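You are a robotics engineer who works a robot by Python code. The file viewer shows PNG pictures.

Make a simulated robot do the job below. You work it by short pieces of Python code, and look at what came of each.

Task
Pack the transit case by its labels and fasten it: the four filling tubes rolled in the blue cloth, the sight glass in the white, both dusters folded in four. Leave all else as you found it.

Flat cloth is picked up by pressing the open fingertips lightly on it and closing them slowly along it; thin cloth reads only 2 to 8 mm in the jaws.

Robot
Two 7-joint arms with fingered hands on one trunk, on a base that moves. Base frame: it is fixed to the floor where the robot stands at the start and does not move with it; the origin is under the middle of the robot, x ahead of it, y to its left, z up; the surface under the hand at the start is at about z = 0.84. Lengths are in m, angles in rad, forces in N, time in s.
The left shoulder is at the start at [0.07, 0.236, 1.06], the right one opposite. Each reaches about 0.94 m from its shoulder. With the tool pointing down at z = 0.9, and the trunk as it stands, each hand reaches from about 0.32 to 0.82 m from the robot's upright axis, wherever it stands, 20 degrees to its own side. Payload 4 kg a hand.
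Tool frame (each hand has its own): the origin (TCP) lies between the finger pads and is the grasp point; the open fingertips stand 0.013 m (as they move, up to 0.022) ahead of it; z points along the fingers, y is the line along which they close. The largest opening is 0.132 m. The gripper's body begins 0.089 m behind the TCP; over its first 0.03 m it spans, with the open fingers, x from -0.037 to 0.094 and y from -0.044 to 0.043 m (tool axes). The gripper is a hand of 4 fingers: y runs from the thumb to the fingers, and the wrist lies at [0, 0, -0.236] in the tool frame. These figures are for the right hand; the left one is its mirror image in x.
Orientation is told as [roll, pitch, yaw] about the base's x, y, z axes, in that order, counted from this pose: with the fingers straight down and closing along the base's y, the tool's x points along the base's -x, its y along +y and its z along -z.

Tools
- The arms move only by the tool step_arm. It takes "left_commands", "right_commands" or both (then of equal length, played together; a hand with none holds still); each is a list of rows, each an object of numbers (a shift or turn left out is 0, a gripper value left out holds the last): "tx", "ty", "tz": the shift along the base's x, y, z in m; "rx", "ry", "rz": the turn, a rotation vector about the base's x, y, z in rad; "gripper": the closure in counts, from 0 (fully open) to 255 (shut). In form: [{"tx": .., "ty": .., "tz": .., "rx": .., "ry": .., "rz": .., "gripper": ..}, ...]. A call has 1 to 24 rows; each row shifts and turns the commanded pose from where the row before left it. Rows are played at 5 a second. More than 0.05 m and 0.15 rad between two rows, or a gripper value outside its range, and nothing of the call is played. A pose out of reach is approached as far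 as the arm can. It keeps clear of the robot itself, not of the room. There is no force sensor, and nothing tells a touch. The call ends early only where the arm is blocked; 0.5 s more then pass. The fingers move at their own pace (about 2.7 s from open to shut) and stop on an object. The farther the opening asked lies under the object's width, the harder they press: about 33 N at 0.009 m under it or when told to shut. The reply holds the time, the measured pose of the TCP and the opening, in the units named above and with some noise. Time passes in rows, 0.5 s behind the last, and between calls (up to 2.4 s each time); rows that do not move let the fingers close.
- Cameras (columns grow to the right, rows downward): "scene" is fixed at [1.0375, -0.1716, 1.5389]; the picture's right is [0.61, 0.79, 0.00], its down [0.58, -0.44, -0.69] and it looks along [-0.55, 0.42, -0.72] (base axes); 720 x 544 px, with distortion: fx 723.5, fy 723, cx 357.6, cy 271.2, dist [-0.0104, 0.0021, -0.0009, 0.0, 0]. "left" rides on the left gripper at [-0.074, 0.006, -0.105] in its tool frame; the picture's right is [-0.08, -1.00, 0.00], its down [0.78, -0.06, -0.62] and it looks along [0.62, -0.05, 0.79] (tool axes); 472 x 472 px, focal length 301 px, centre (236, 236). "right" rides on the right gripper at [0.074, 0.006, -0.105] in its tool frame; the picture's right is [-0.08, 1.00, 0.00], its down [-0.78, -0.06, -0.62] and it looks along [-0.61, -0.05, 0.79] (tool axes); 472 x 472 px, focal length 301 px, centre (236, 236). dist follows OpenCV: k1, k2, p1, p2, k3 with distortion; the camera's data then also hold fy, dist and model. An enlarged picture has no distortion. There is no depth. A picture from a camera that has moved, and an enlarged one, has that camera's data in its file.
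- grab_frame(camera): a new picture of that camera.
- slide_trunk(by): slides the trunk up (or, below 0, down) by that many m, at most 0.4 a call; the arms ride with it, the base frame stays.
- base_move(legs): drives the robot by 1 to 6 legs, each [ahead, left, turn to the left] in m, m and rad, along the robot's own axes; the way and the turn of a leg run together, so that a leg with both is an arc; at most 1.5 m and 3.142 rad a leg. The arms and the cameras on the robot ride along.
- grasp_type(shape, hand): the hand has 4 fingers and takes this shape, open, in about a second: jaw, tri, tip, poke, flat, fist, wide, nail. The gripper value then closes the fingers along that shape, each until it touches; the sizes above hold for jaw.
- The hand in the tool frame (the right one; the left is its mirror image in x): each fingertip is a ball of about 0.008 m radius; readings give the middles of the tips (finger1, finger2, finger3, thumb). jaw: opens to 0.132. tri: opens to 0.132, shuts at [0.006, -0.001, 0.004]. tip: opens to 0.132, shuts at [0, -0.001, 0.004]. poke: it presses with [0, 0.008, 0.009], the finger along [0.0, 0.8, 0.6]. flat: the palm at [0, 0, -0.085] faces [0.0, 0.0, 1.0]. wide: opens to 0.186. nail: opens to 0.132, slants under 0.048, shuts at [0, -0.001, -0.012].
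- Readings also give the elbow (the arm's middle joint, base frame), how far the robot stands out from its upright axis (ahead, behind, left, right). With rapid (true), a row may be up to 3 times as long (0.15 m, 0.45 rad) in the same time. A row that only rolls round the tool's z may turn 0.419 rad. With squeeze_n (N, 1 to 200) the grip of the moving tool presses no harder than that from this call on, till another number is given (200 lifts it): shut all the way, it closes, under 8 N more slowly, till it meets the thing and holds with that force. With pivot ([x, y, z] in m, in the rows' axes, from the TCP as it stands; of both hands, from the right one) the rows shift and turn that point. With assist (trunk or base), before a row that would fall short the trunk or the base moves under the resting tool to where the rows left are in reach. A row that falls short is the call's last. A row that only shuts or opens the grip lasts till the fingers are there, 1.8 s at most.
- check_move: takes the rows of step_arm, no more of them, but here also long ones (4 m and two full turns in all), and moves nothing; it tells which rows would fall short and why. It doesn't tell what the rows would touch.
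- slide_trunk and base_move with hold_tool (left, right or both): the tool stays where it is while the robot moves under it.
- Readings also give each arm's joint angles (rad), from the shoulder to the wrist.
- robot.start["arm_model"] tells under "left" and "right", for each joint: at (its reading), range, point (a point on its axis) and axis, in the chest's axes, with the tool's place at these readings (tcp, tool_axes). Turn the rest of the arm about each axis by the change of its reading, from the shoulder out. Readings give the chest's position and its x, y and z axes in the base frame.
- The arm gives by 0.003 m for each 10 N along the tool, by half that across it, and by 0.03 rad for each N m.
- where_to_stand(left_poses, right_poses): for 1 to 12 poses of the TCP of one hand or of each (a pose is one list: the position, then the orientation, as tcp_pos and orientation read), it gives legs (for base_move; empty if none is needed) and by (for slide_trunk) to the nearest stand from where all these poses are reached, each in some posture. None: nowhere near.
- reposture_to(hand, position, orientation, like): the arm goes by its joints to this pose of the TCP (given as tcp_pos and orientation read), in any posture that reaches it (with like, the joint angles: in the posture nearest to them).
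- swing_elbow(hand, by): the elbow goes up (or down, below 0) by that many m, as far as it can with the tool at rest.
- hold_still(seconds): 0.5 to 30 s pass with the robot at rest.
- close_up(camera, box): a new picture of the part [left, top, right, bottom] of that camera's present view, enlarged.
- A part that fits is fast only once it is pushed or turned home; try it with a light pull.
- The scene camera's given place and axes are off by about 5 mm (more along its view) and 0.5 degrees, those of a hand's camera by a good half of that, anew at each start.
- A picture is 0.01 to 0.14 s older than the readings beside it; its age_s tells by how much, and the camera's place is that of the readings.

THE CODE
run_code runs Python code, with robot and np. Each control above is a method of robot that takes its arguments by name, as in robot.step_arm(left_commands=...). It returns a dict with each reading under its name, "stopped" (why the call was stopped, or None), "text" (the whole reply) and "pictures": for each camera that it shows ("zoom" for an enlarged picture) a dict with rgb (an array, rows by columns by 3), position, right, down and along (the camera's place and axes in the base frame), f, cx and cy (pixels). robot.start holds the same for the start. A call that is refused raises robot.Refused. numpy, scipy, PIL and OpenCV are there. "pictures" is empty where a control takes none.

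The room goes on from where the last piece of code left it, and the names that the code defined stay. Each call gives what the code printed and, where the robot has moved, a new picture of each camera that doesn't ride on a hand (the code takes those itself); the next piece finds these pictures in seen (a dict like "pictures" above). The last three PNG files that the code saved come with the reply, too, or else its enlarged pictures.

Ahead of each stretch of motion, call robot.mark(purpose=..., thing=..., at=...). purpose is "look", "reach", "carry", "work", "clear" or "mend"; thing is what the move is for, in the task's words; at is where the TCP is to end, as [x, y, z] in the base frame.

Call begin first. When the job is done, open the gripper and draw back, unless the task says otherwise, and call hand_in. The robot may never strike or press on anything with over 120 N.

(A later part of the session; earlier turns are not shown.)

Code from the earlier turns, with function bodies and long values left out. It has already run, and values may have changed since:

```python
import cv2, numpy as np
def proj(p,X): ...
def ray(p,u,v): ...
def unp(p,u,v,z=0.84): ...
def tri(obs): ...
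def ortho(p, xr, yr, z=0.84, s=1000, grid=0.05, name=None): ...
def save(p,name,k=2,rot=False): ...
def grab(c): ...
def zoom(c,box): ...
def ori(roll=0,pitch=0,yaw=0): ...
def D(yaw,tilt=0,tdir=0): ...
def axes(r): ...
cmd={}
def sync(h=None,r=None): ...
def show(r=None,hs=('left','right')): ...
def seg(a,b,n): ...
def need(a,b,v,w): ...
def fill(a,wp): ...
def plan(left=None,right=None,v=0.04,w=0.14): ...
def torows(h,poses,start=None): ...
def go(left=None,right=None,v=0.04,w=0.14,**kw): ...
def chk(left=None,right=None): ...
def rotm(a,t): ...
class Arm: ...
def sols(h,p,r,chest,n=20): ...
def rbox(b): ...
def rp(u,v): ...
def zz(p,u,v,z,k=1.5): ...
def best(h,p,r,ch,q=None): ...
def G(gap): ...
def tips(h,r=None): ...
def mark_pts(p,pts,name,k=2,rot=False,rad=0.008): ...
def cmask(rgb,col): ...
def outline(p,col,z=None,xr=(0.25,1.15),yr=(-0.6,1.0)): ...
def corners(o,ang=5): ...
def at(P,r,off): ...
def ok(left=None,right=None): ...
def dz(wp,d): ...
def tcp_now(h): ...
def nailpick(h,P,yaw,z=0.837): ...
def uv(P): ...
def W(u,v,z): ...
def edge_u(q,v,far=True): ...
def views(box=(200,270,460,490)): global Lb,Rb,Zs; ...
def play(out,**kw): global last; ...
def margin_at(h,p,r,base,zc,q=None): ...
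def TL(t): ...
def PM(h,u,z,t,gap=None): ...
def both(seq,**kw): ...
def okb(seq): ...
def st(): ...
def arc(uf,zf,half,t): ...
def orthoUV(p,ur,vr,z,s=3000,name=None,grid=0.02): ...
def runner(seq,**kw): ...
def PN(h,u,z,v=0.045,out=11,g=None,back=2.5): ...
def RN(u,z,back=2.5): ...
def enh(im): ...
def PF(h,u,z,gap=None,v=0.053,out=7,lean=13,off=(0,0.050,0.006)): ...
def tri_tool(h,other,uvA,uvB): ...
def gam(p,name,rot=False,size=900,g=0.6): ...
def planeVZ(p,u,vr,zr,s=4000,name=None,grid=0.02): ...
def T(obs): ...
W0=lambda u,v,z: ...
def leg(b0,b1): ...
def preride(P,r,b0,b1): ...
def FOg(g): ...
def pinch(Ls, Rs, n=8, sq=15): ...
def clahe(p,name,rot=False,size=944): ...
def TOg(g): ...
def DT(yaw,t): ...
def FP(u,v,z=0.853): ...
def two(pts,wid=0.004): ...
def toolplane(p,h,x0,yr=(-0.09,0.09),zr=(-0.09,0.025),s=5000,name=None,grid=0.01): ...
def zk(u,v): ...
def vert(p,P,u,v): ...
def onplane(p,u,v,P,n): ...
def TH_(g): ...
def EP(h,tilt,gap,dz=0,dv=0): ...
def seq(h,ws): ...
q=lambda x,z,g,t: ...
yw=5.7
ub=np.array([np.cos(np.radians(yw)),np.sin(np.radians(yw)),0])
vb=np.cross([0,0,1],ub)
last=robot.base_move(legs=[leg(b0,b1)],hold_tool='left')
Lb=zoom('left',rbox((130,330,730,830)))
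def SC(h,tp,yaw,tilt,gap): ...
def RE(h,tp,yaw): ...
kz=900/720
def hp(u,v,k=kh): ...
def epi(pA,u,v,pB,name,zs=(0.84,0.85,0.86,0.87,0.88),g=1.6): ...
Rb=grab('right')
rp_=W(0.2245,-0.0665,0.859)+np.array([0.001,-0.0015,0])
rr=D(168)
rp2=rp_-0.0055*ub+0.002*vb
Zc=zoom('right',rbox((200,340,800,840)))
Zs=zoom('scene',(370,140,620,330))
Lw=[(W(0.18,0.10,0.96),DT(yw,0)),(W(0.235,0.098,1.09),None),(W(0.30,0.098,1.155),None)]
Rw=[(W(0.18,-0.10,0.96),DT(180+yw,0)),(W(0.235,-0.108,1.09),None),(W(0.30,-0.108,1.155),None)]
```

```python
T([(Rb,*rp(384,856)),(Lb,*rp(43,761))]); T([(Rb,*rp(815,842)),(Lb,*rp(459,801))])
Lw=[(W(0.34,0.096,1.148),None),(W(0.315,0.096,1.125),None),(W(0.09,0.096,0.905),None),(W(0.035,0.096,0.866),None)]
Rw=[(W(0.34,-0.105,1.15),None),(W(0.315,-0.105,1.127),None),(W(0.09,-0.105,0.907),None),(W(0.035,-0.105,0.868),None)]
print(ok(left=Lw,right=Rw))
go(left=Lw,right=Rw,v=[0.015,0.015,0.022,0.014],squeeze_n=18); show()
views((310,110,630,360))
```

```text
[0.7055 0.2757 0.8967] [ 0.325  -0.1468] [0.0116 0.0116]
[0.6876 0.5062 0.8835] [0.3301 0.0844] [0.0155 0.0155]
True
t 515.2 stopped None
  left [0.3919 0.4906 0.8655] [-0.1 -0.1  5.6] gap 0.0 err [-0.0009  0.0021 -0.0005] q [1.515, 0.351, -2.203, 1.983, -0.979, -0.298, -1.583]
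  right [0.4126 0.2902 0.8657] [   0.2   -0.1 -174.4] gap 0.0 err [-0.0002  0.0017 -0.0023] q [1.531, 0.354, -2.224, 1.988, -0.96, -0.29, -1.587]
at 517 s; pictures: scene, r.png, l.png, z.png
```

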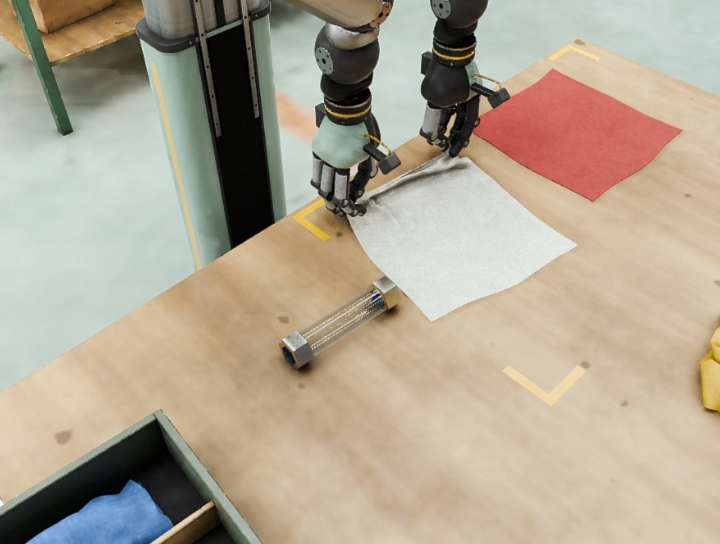

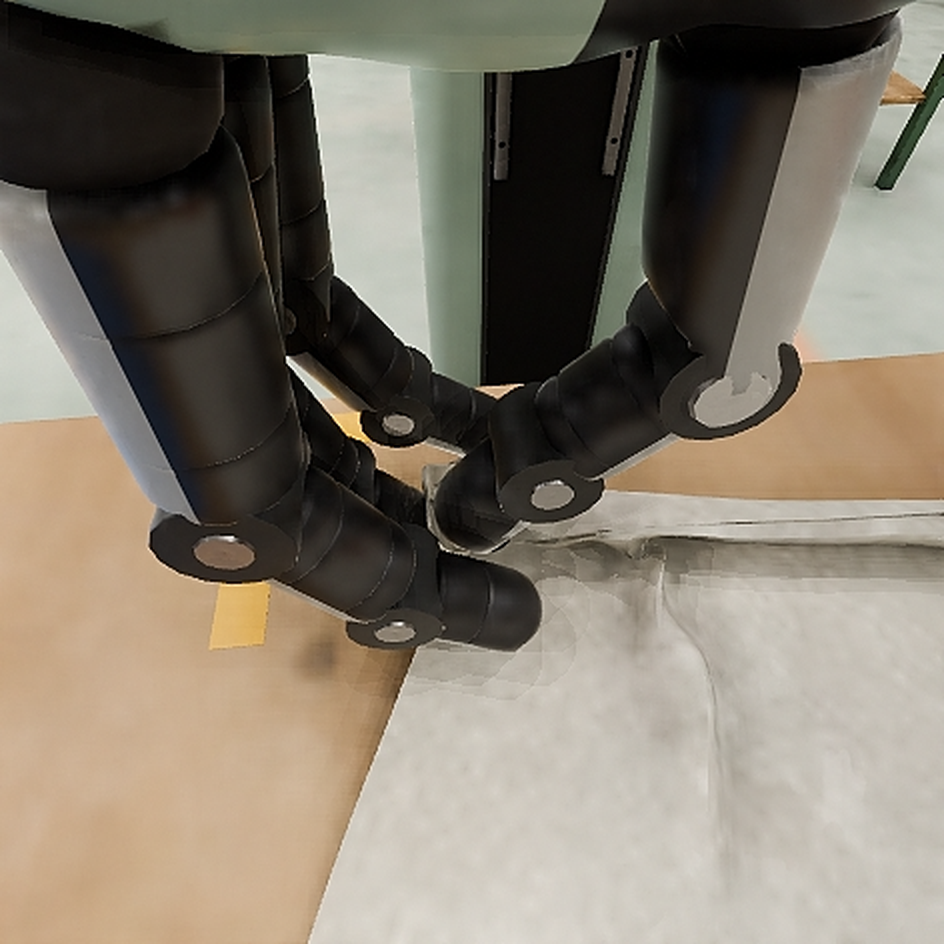

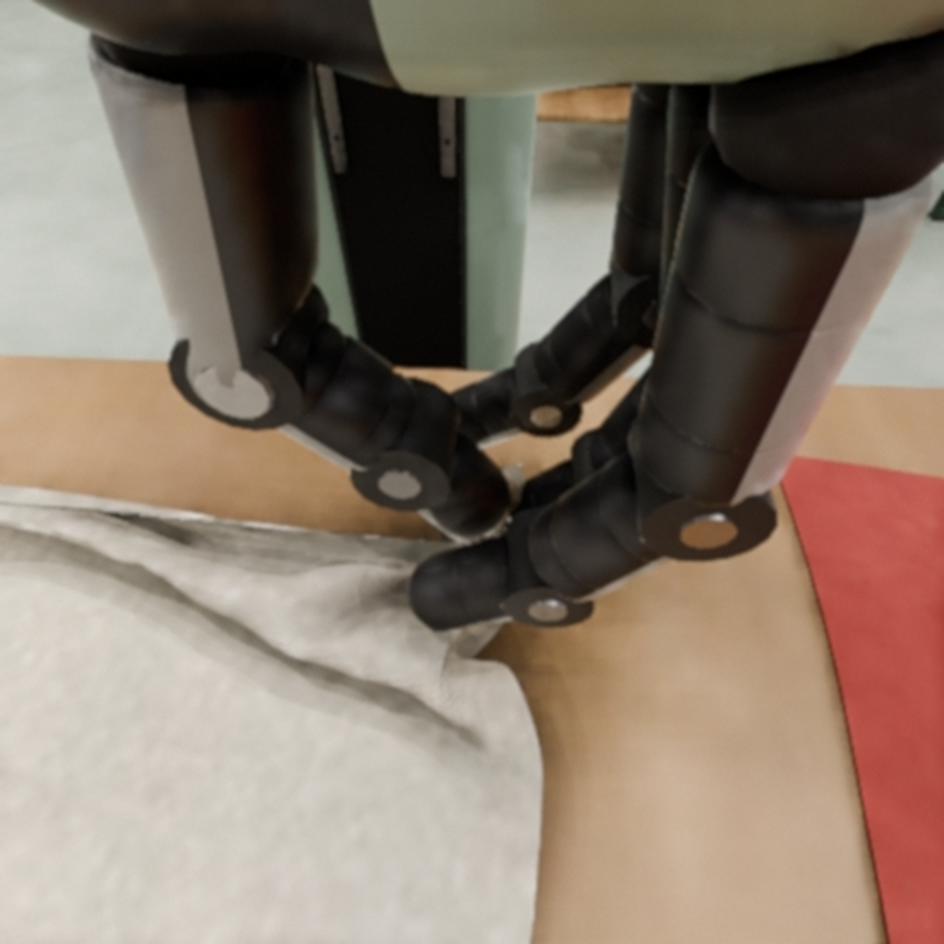

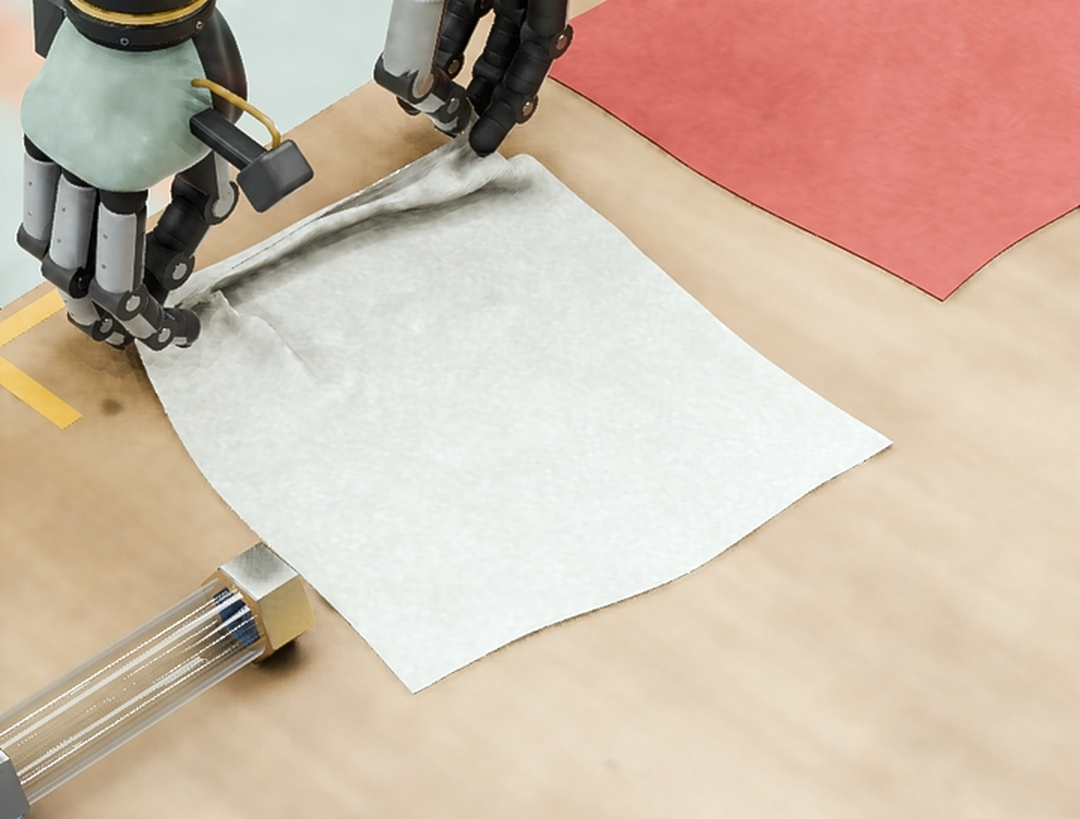

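```python
print([uv(zz(Zs,*p_,0.839)).round(4) for p_ in [(414,692),(891,443),(530,155),(190,455)]])
orthoUV(Zs,(-0.02,0.32),(-0.2,0.15),0.839,s=2800,name='z.png',grid=0.02)
Zc=zoom('right',rbox((380,400,944,760))); gam(Zc,'r.png',True,size=944,g=1.6)
Za=zoom('scene',(340,140,480,240)); gam(Za,'l.png',size=1100,g=1.7)
```

```text
[array([ 0.2513, -0.1614]), array([0.296, 0.086]), array([0.0615, 0.1247]), array([ 0.0989, -0.1354])]
at 520 s; pictures: z.png, r.png, l.png
```

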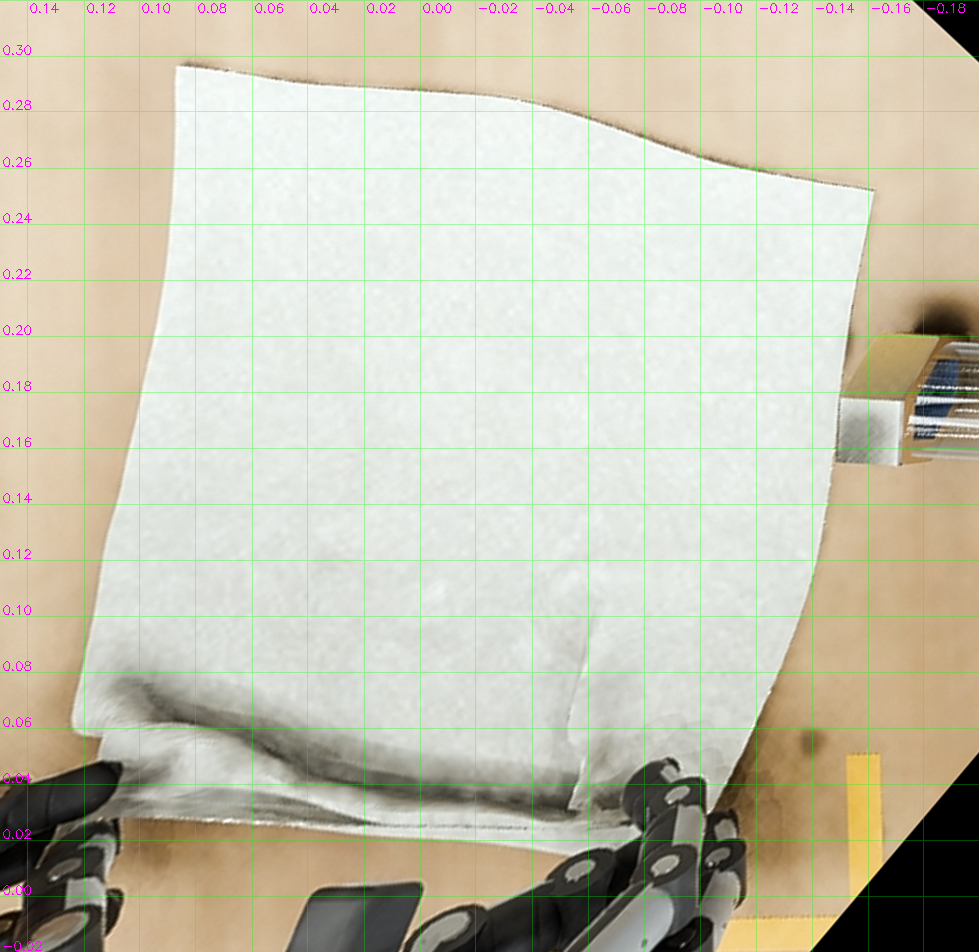

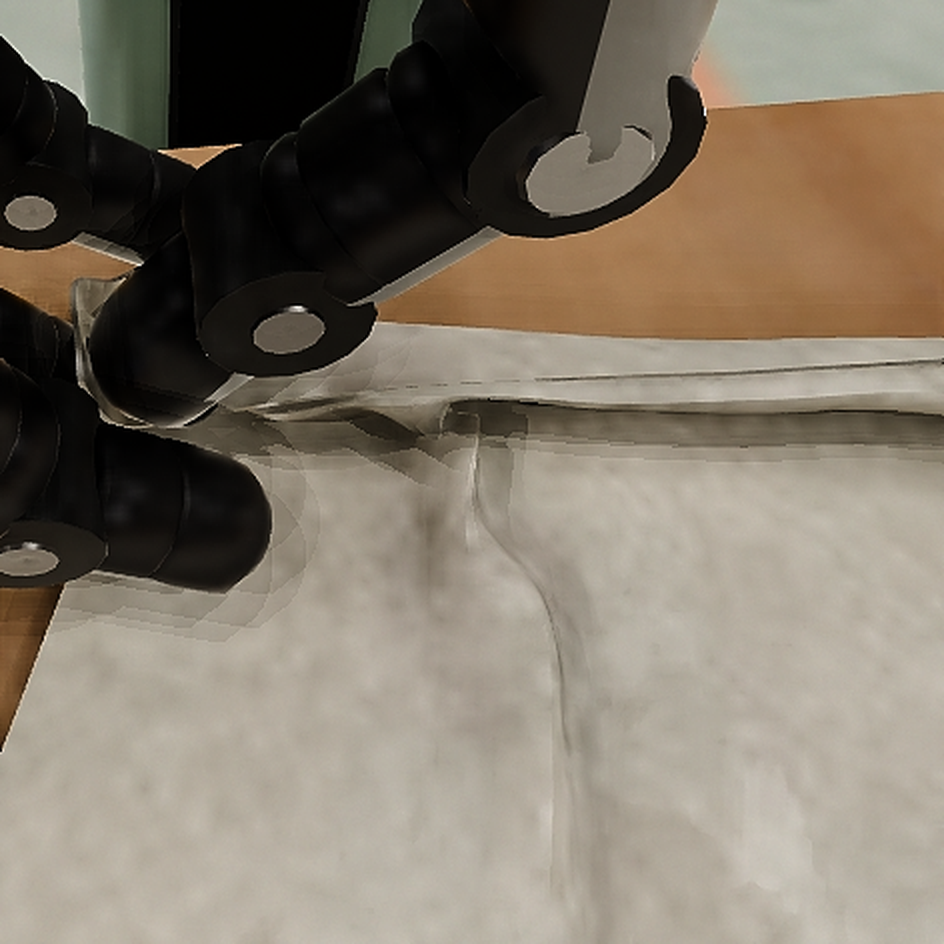

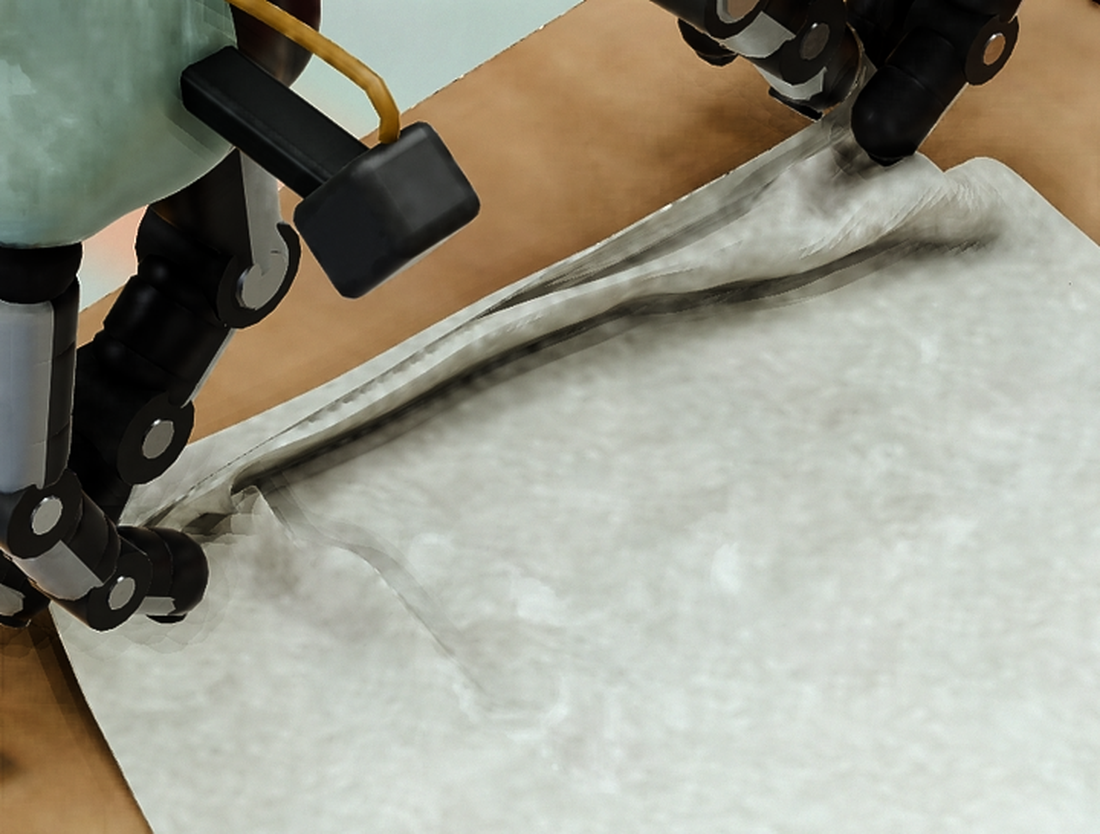

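```python
Fm=(zz(Zs,414,692,0.839)+zz(Zs,891,443,0.839))/2
gA=np.mean([zz(Zs,*p_,0.876) for p_ in [(262,541),(299,573),(258,600),(219,568)]],0)
S=grab('scene'); Zg=zoom('scene',(265,260,425,385)); save(Zg,'l.png',k=1.4)
yw=-4.0; ub=np.array([np.cos(np.radians(yw)),np.sin(np.radians(yw)),0]); vb=np.cross([0,0,1],ub); O=Fm-0.30*ub; O[2]=0
print(O,gA,uv(cmd['left'][0]),uv(cmd['right'][0]))
robot.mark(purpose='mend',thing='white cloth',at=list(W(0.068,-0.115,0.9)))
rr=cmd['right'][1]; rl=DT(yw,0); rr2=DT(180+yw,0)
o={'left':seq('left',[((W(0.032,0.093,0.864),rl,255),3),((W(0.032,0.093,0.864),rl,255),9)]),
   'right':seq('right',[((W(0.069,-0.107,0.86),rr2,255),3),((W(0.069,-0.110,0.86),rr2,G(0.02)),2),((W(0.069,-0.112,0.86),rr2,G(0.034)),4),((W(0.075,-0.118,0.905),rr2,G(0.045)),3)])}
play(o,squeeze_n=18); show()
Rb=grab('right'); save(Rb,'r.png',rot=True)
Zs=zoom('scene',(300,130,540,310)); save(Zs,'z.png',k=1.5)
```

```text
[0.3443 0.4001 0.    ] [0.5742 0.2244 0.876 ] [0.0422 0.0916] [ 0.0761 -0.1066]
t 526.0 stopped None
  left [0.382  0.4912 0.8642] [ 0.1  0.2 -3.8] gap 0.0 err [-0.0007  0.0005  0.0002] q [1.522, 0.344, -2.227, 2.007, -0.962, -0.309, -1.726]
  right [0.4102 0.2787 0.9017] [ -0.1  -0.3 176.4] gap 0.0446 err [-0.0007  0.0015 -0.0033] q [1.587, 0.424, -2.171, 2.086, -1.033, -0.264, -1.396]
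at 526 s; pictures: scene, l.png, r.png, z.png
```

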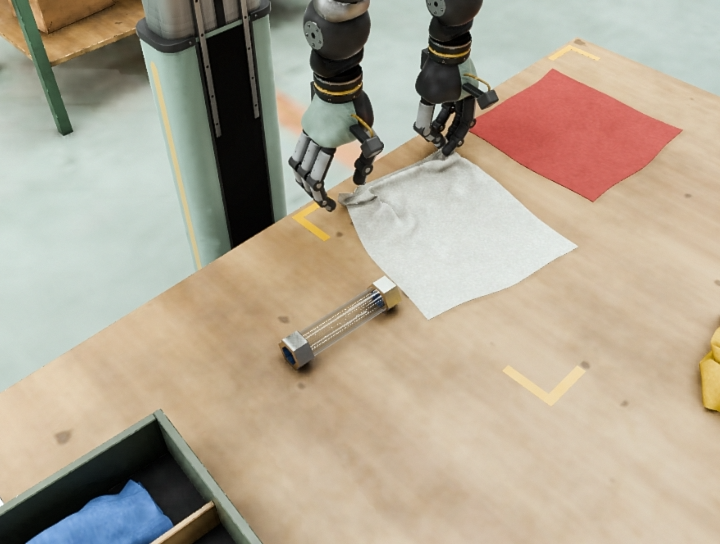

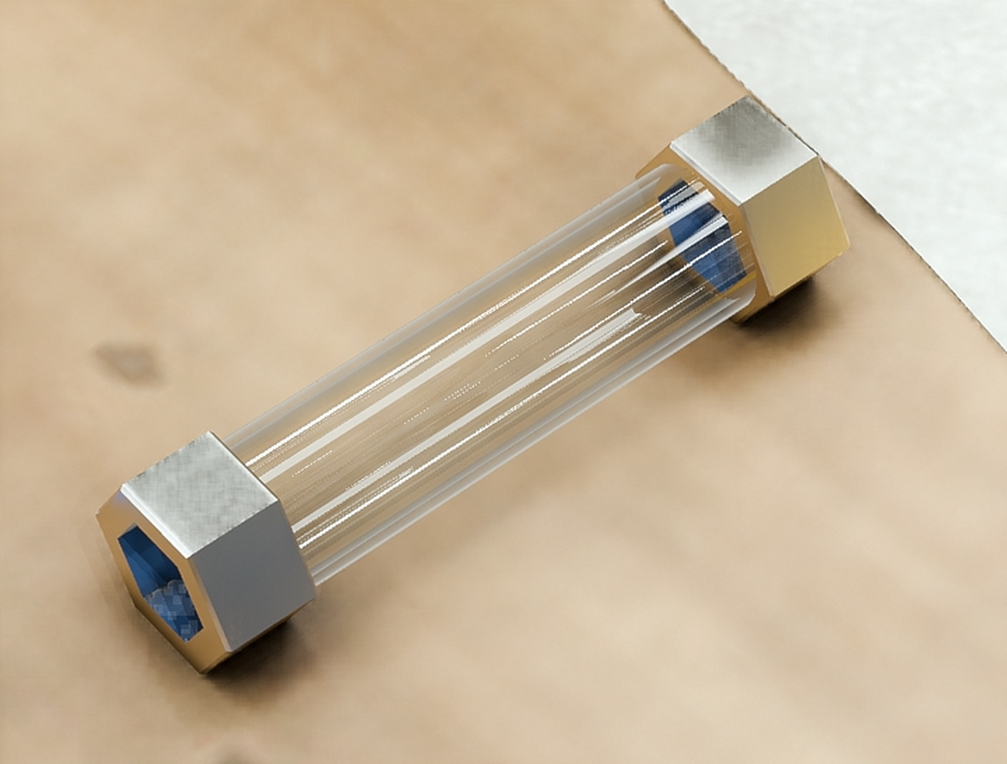

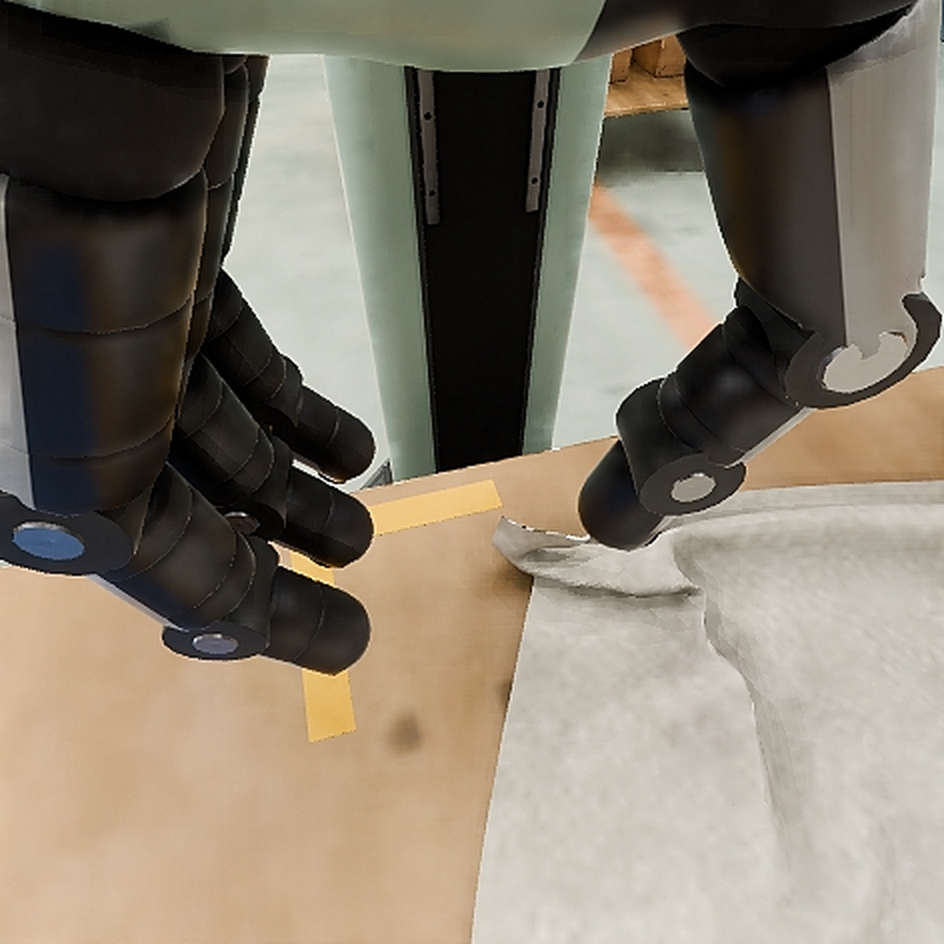

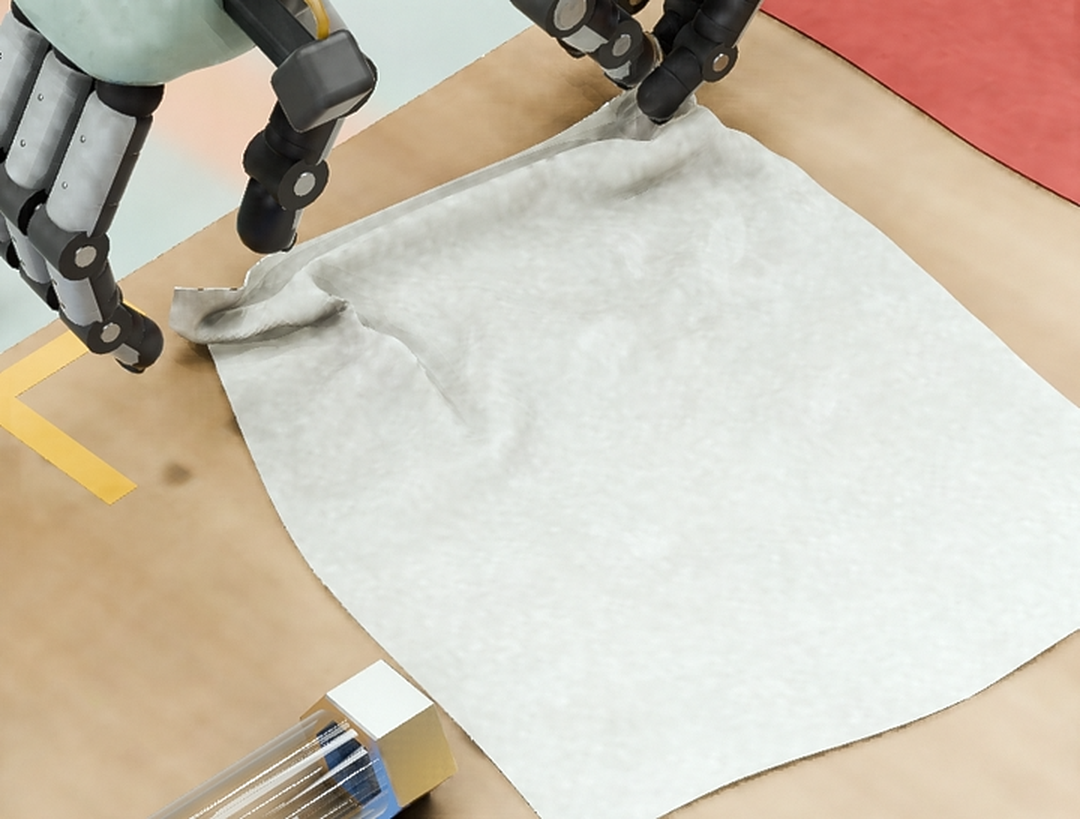

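```python
B_=np.mean([zz(Zg,*p_,0.876,1.4) for p_ in [(747,96),(816,156),(738,204),(670,143)]],0); A_=np.mean([zz(Zg,*p_,0.876,1.4) for p_ in [(210,431),(278,499),(190,557),(120,487)]],0)
gy=np.degrees(np.arctan2(*(B_-A_)[[1,0]])); GC=(A_+B_)/2+[0.002,-0.001,0]; GC[2]=0.862; print(GC,gy,np.linalg.norm(B_-A_))
robot.mark(purpose='reach',thing='sight glass',at=list(GC))
rr=D(gy)
Rw=[(np.array([0.50,0.215,0.935]),D(130),G(0.056)),(GC+[0,0,0.055],rr,G(0.058))]
print(ok(right=Rw)); go(right=Rw,v=0.03,w=0.148); show(hs=['right'])
Rb=grab('right'); save(Rb,'r.png',rot=True)
S=grab('scene'); print([uv(unp(S,*p_,0.839)).round(4) for p_ in [(429,319),(577,246)]])
```

```text
[0.5794 0.1541 0.862 ] 92.65691950929572 0.13749309942154106
True
t 529.3 stopped None
  right [0.5788 0.1557 0.9168] [ 0.2 -0.1 92.4] gap 0.0572 err [-0.0006  0.0016 -0.0002] q [1.587, 0.7, -2.061, 1.649, -1.091, -0.023, -0.578]
[array([ 0.2939, -0.1263]), array([0.302 , 0.1242])]
at 529 s; pictures: scene, r.png
```

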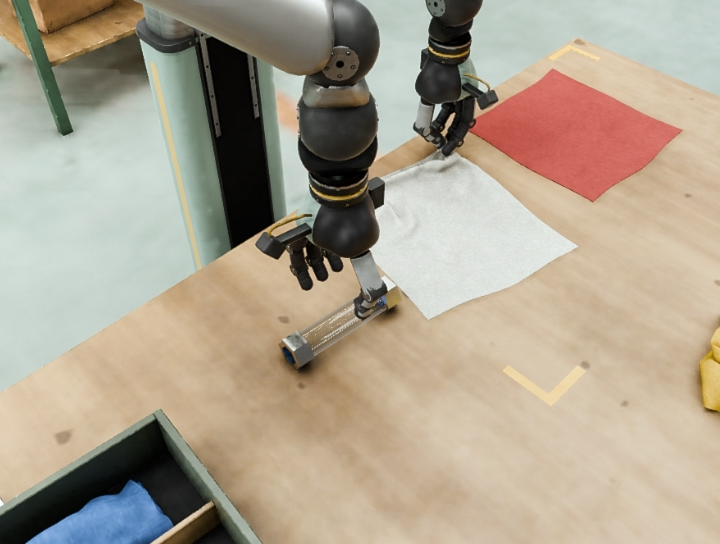

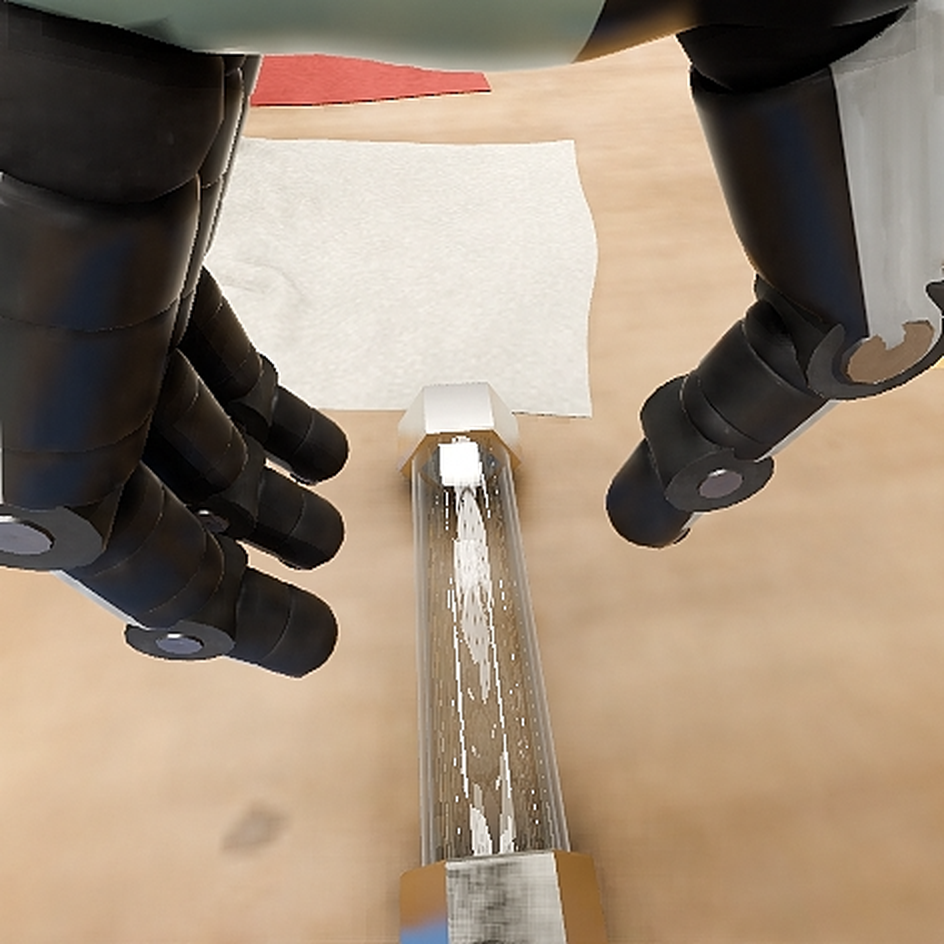

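```python
gp=GC+[0.0005,-0.0015,0.0]
play({'right':seq('right',[((gp+[0,0,0.018],rr,G(0.054)),3),((gp,rr,G(0.05)),2),((gp,rr,G(0.02)),4),((gp,rr,G(0.02)),1)])},squeeze_n=12); show(hs=['right'])
zg=last['right_tcp_pos'][2]
pP=W(0.158,-0.003,zg+0.002); rP=D(90+yw-1.5)
robot.mark(purpose='carry',thing='sight glass',at=list(pP))
Rw=[(gp+[0,0.003,0.018],rr),(gp+[-0.015,0.045,0.04],rr),(pP+[0.012,-0.04,0.035],rP),(pP+[0,0,0.012],rP)]
print(ok(right=Rw+[(pP,rP)])); go(right=Rw,v=[0.009,0.022,0.03,0.016]); show()
Rb=grab('right'); save(Rb,'r.png',rot=True)
Zs=zoom('scene',(320,130,600,340)); save(Zs,'z.png',k=1.5)
```

```text
t 533.0 stopped None
  right [0.5796 0.1537 0.8603] [ 0.2 -0.1 92.4] gap 0.0316 err [-0.0003  0.0011 -0.0017] q [1.473, 0.653, -2.082, 1.531, -0.998, -0.054, -0.635]
True
t 537.0 stopped None
  left [0.3836 0.492  0.863 ] [-0.1  0.2 -3.8] gap 0.0 err [ 0.0009  0.0013 -0.001 ] q [1.524, 0.346, -2.225, 2.009, -0.963, -0.309, -1.724]
  right [0.5022 0.3879 0.874 ] [ 0.1 -0.2 84.4] gap 0.0309 err [ 0.0005  0.0018 -0.0003] q [1.408, 0.176, -1.948, 1.538, -1.155, -0.148, -0.012]
at 537 s; pictures: scene, r.png, z.png
```

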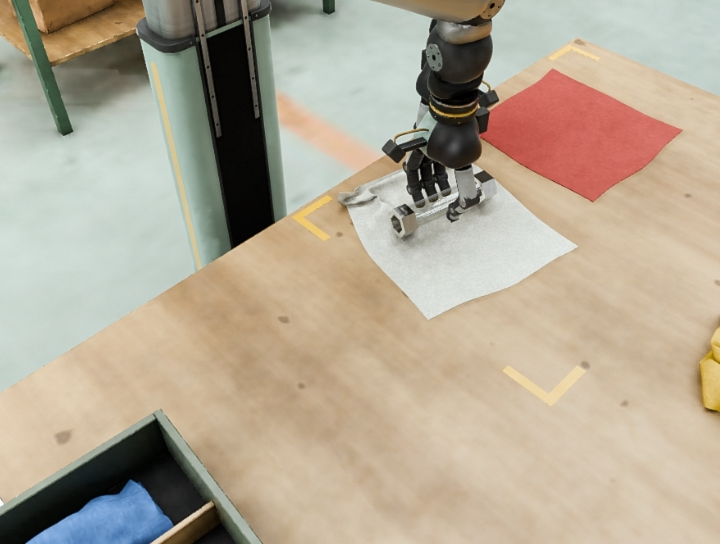

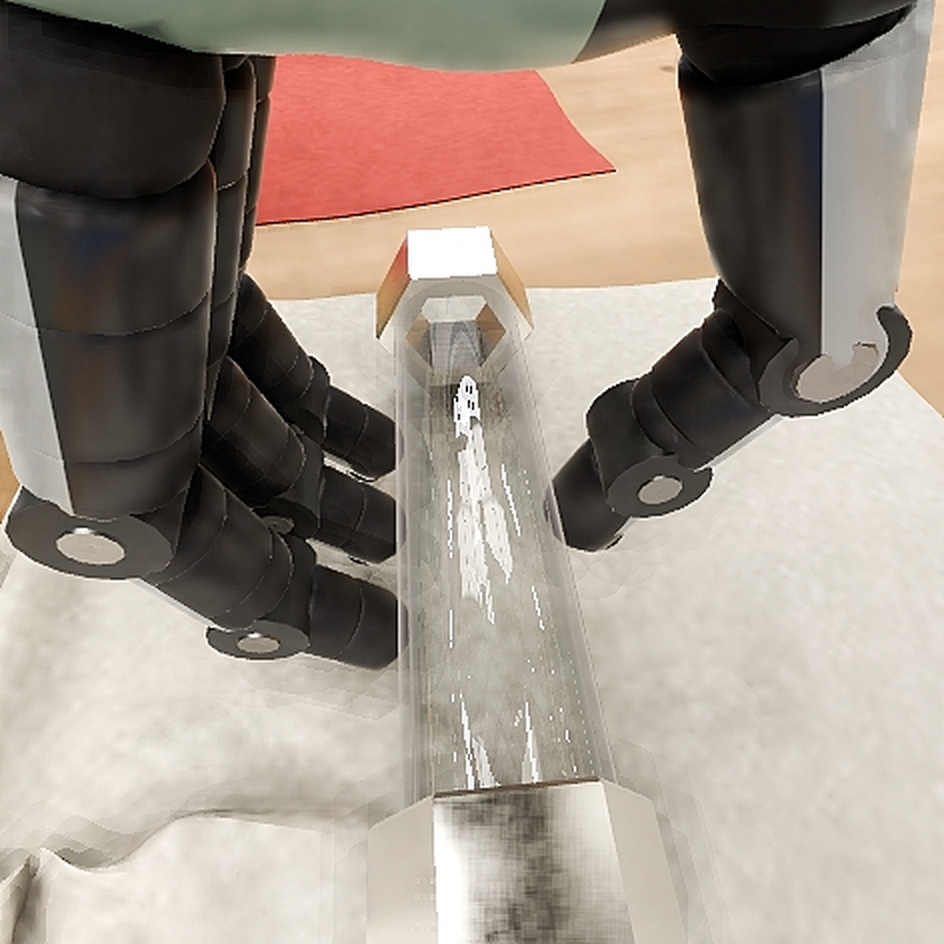

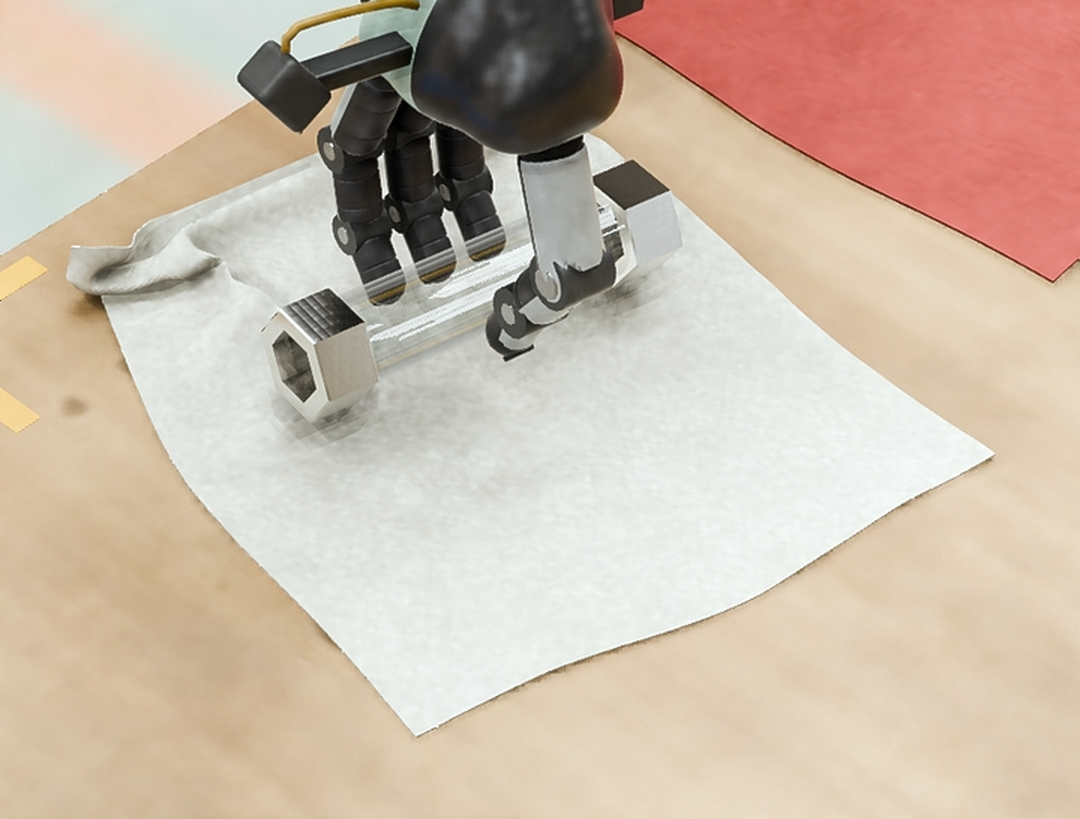

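```python
play({'right':seq('right',[((pP+[0,0,0.004],rP,G(0.02)),1),((pP,rP,G(0.02)),2)])},squeeze_n=12)
robot.mark(purpose='clear',thing='sight glass',at=list(pP+[0,0,0.05]))
play({'right':seq('right',[((pP+[0,0,0.001],rP,G(0.045)),2),((pP+[0,0,0.003],rP,G(0.058)),2),((pP+[0,-0.003,0.048],rP,G(0.058)),3)])},squeeze_n=15)
robot.mark(purpose='reach',thing='white cloth',at=list(W(0.068,-0.112,0.858)))
Rw=[(W(0.12,-0.07,0.925),D(115),G(0.05)),(W(0.07,-0.115,0.90),D(180+yw),G(0.04))]
print(ok(right=Rw)); go(right=Rw,v=0.03,w=0.148); show()
Zc=zoom('right',rbox((380,400,800,760))); gam(Zc,'r.png',True,size=900,g=1.4)
Za=zoom('scene',(325,170,395,225)); gam(Za,'l.png',size=900,g=1.4)
Zs=zoom('scene',(320,130,600,340)); save(Zs,'z.png',k=1.5)
```

```text
True
t 543.7 stopped None
  left [0.3835 0.4915 0.8631] [ 0.1  0.2 -3.8] gap 0.0 err [ 0.0008  0.0008 -0.0009] q [1.518, 0.344, -2.227, 2.004, -0.96, -0.311, -1.73]
  right [0.4086 0.2796 0.8984] [ -0.1  -0.2 175.8] gap 0.0396 err [ 0.0025 -0.0009 -0.0016] q [1.593, 0.412, -2.197, 2.089, -1.005, -0.272, -1.381]
at 544 s; pictures: scene, r.png, l.png, z.png
```

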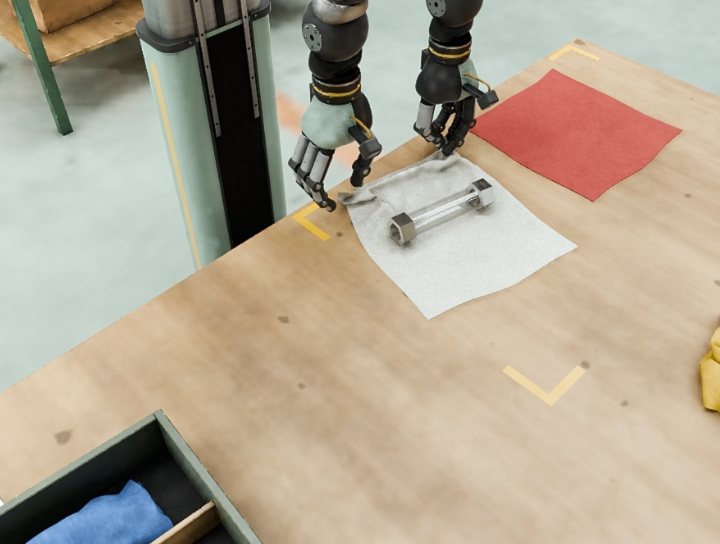

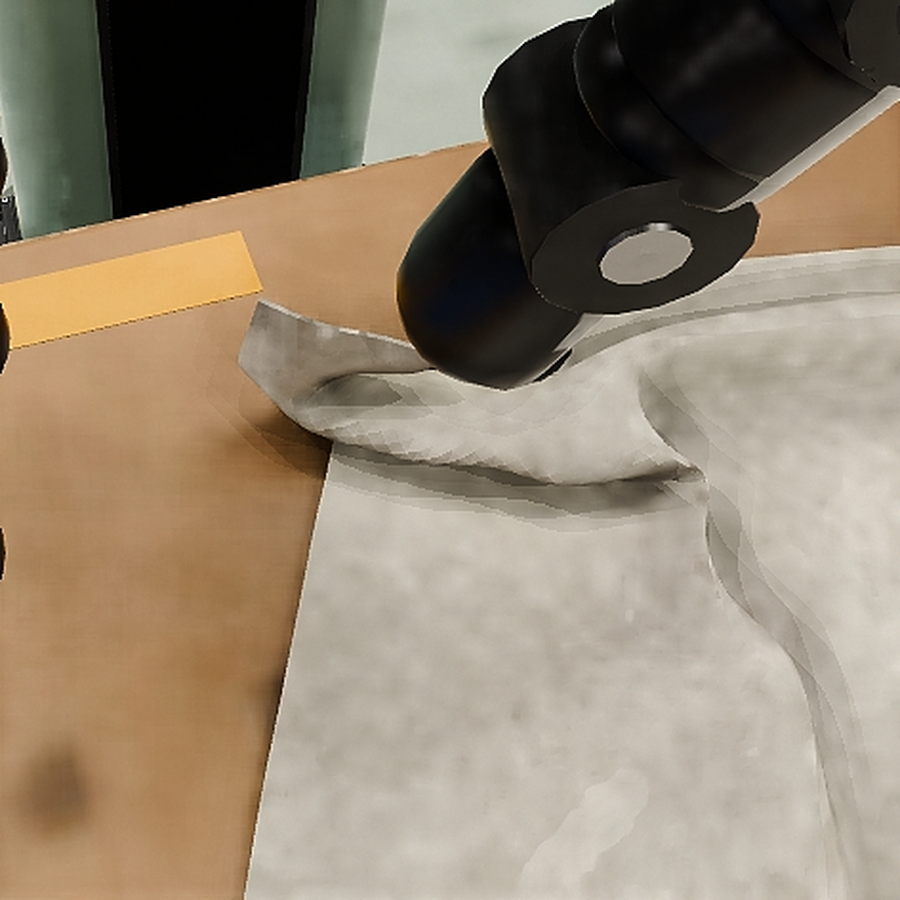

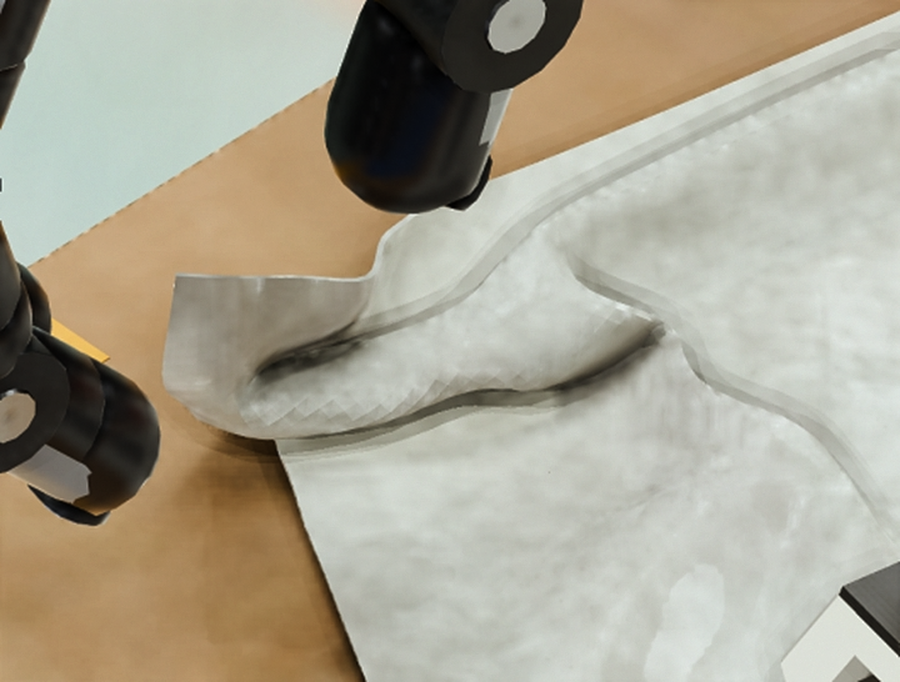

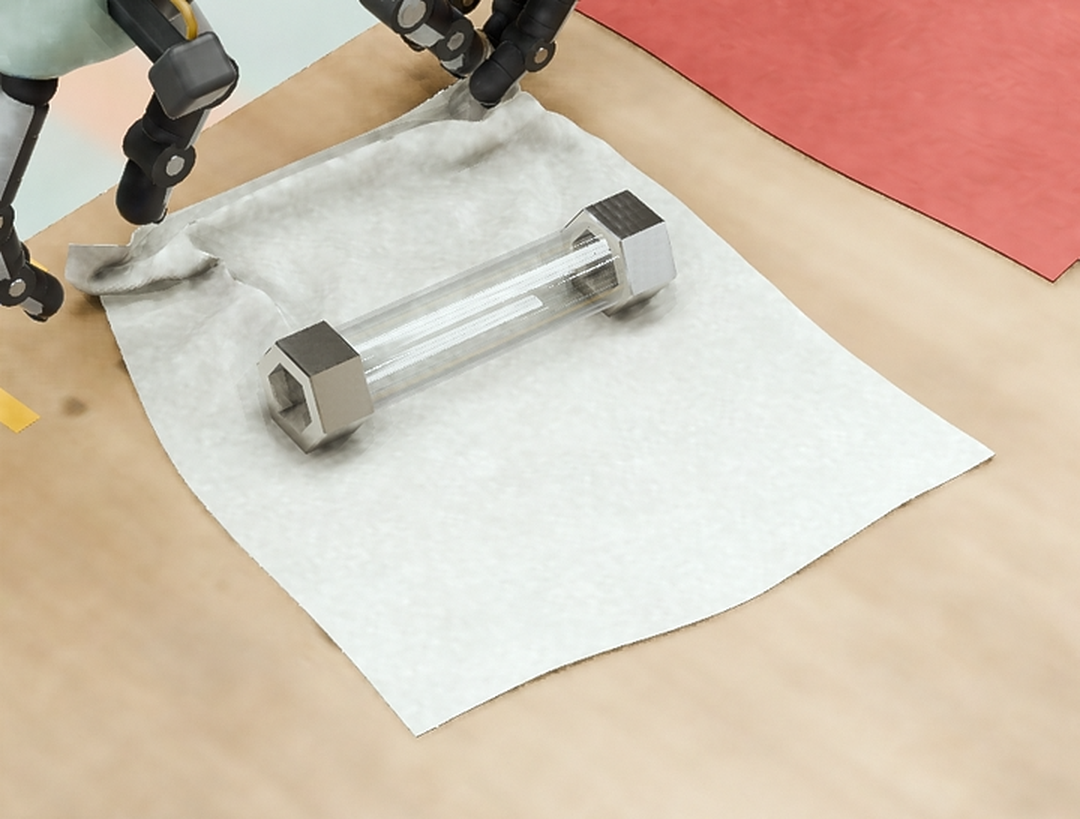

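```python
T([(Za,176/kz,276/kz),(Zc,*hp(260,298))]); T([(Za,163/kz,378/kz),(Zc,*hp(238,362))]); T([(Za,665/kz,325/kz),(Zc,*hp(703,470))]); T([(Za,255/kz,378/kz),(Zc,*hp(318,388))]); T([(Za,370/kz,276/kz),(Zc,*hp(432,352))])
print(uv(np.mean([zz(Zs,*p_,0.878) for p_ in [(324,320),(359,357),(310,377),(274,343)]],0)),uv(np.mean([zz(Zs,*p_,0.878) for p_ in [(627,190),(664,221),(621,239),(586,209)]],0)))
print([uv(zz(Zs,*p_,0.839)).round(4) for p_ in [(417,736),(994,454),(170,460),(690,210)]])
```

```text
[0.3893 0.289  0.867 ] [ 0.0527 -0.1077] [0.0007 0.0007]
[0.39   0.2864 0.8535] [ 0.0536 -0.1103] [0.0008 0.0008]
[0.4125 0.3438 0.8481] [ 0.072  -0.0514] [0.0013 0.0013]
[0.3943 0.2966 0.8512] [ 0.0571 -0.0998] [0.0008 0.0008]
[0.3984 0.3099 0.8628] [ 0.0603 -0.0863] [0.0004 0.0004]
[ 0.1585 -0.0721] [0.1613 0.066 ]
[array([ 0.2943, -0.1277]), array([0.3034, 0.1244]), array([ 0.1435, -0.1238]), array([0.1396, 0.1239])]
at 544 s; pictures: none, as the robot has not moved
```

```python
rp_=W(0.0555,-0.1005,0.8635)+np.array([-0.001,0,0.001]); rr=D(132)
go(right=[(rp_+[0,0,0.022],rr,G(0.03)),(rp_,rr,G(0.028))],v=[0.018,0.009],w=0.148); show(hs=['right'])
Zc=zoom('right',rbox((260,340,760,760))); gam(Zc,'l.png',True,size=800,g=1.3)
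print(uv(tips('right')).round(4).tolist(),tips('right')[:,2].round(4))
```

```text
t 545.9 stopped None
  right [0.3936 0.2968 0.8636] [  0.3  -0.2 132. ] gap 0.0278 err [ 0.002   0.0008 -0.0009] q [1.443, 0.374, -2.136, 2.007, -1.049, -0.354, -0.634]
[[0.0572, -0.131], [0.0403, -0.1164], [0.0246, -0.1004], [0.0734, -0.0821]] [0.8586 0.8584 0.8586 0.8584]
at 546 s; pictures: scene, l.png
```

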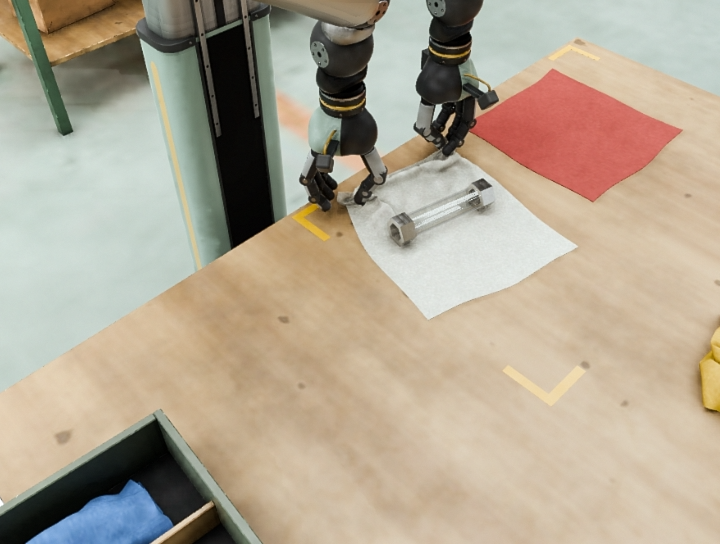

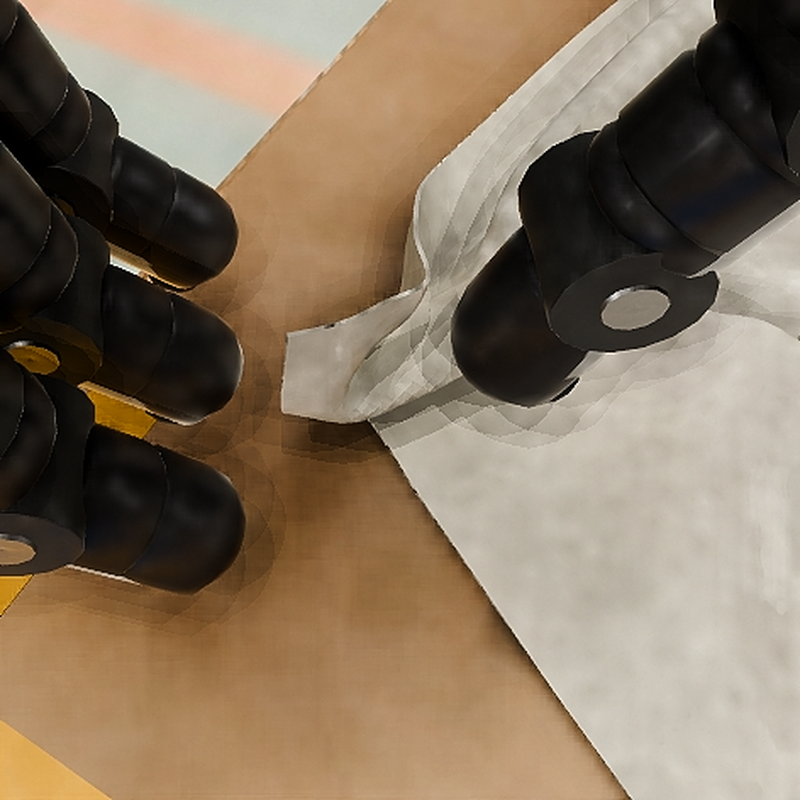

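```python
rp2=rp_+[-0.002,0,-0.003]
pinch(None,(rp2,rr),n=6,sq=16); show(hs=['right'])
Zc=zoom('right',rbox((260,340,760,760))); gam(Zc,'l.png',True,size=800,g=1.3)
robot.mark(purpose='work',thing='white cloth',at=list(W(0.19,-0.1,0.895)))
go(left=[(W(0.048,0.096,0.895),None,None)],right=[(W(0.072,-0.102,0.89),None,None)],v=0.008,squeeze_n=16); show()
Zc=zoom('right',rbox((200,340,800,840))); gam(Zc,'r.png',True,size=800,g=1.3)
Zs=zoom('scene',(320,120,560,300)); save(Zs,'z.png',k=1.5)
```

```text
t 549.4 stopped None
  right [0.3914 0.296  0.8613] [  0.3  -0.3 132. ] gap 0.0059 err [ 0.0018  0.     -0.0002] q [1.436, 0.375, -2.142, 2.009, -1.044, -0.363, -0.635]
t 550.9 stopped None
  left [0.3989 0.4931 0.8937] [ 0.1  0.2 -3.8] gap 0.0 err [ 0.      0.0006 -0.0013] q [1.585, 0.367, -2.192, 2.026, -1.0, -0.244, -1.724]
  right [0.4088 0.2936 0.8878] [  0.3  -0.3 132. ] gap 0.0029 err [-0.0002  0.0003 -0.0022] q [1.499, 0.405, -2.107, 2.028, -1.08, -0.295, -0.641]
at 551 s; pictures: scene, l.png, r.png, z.png
```

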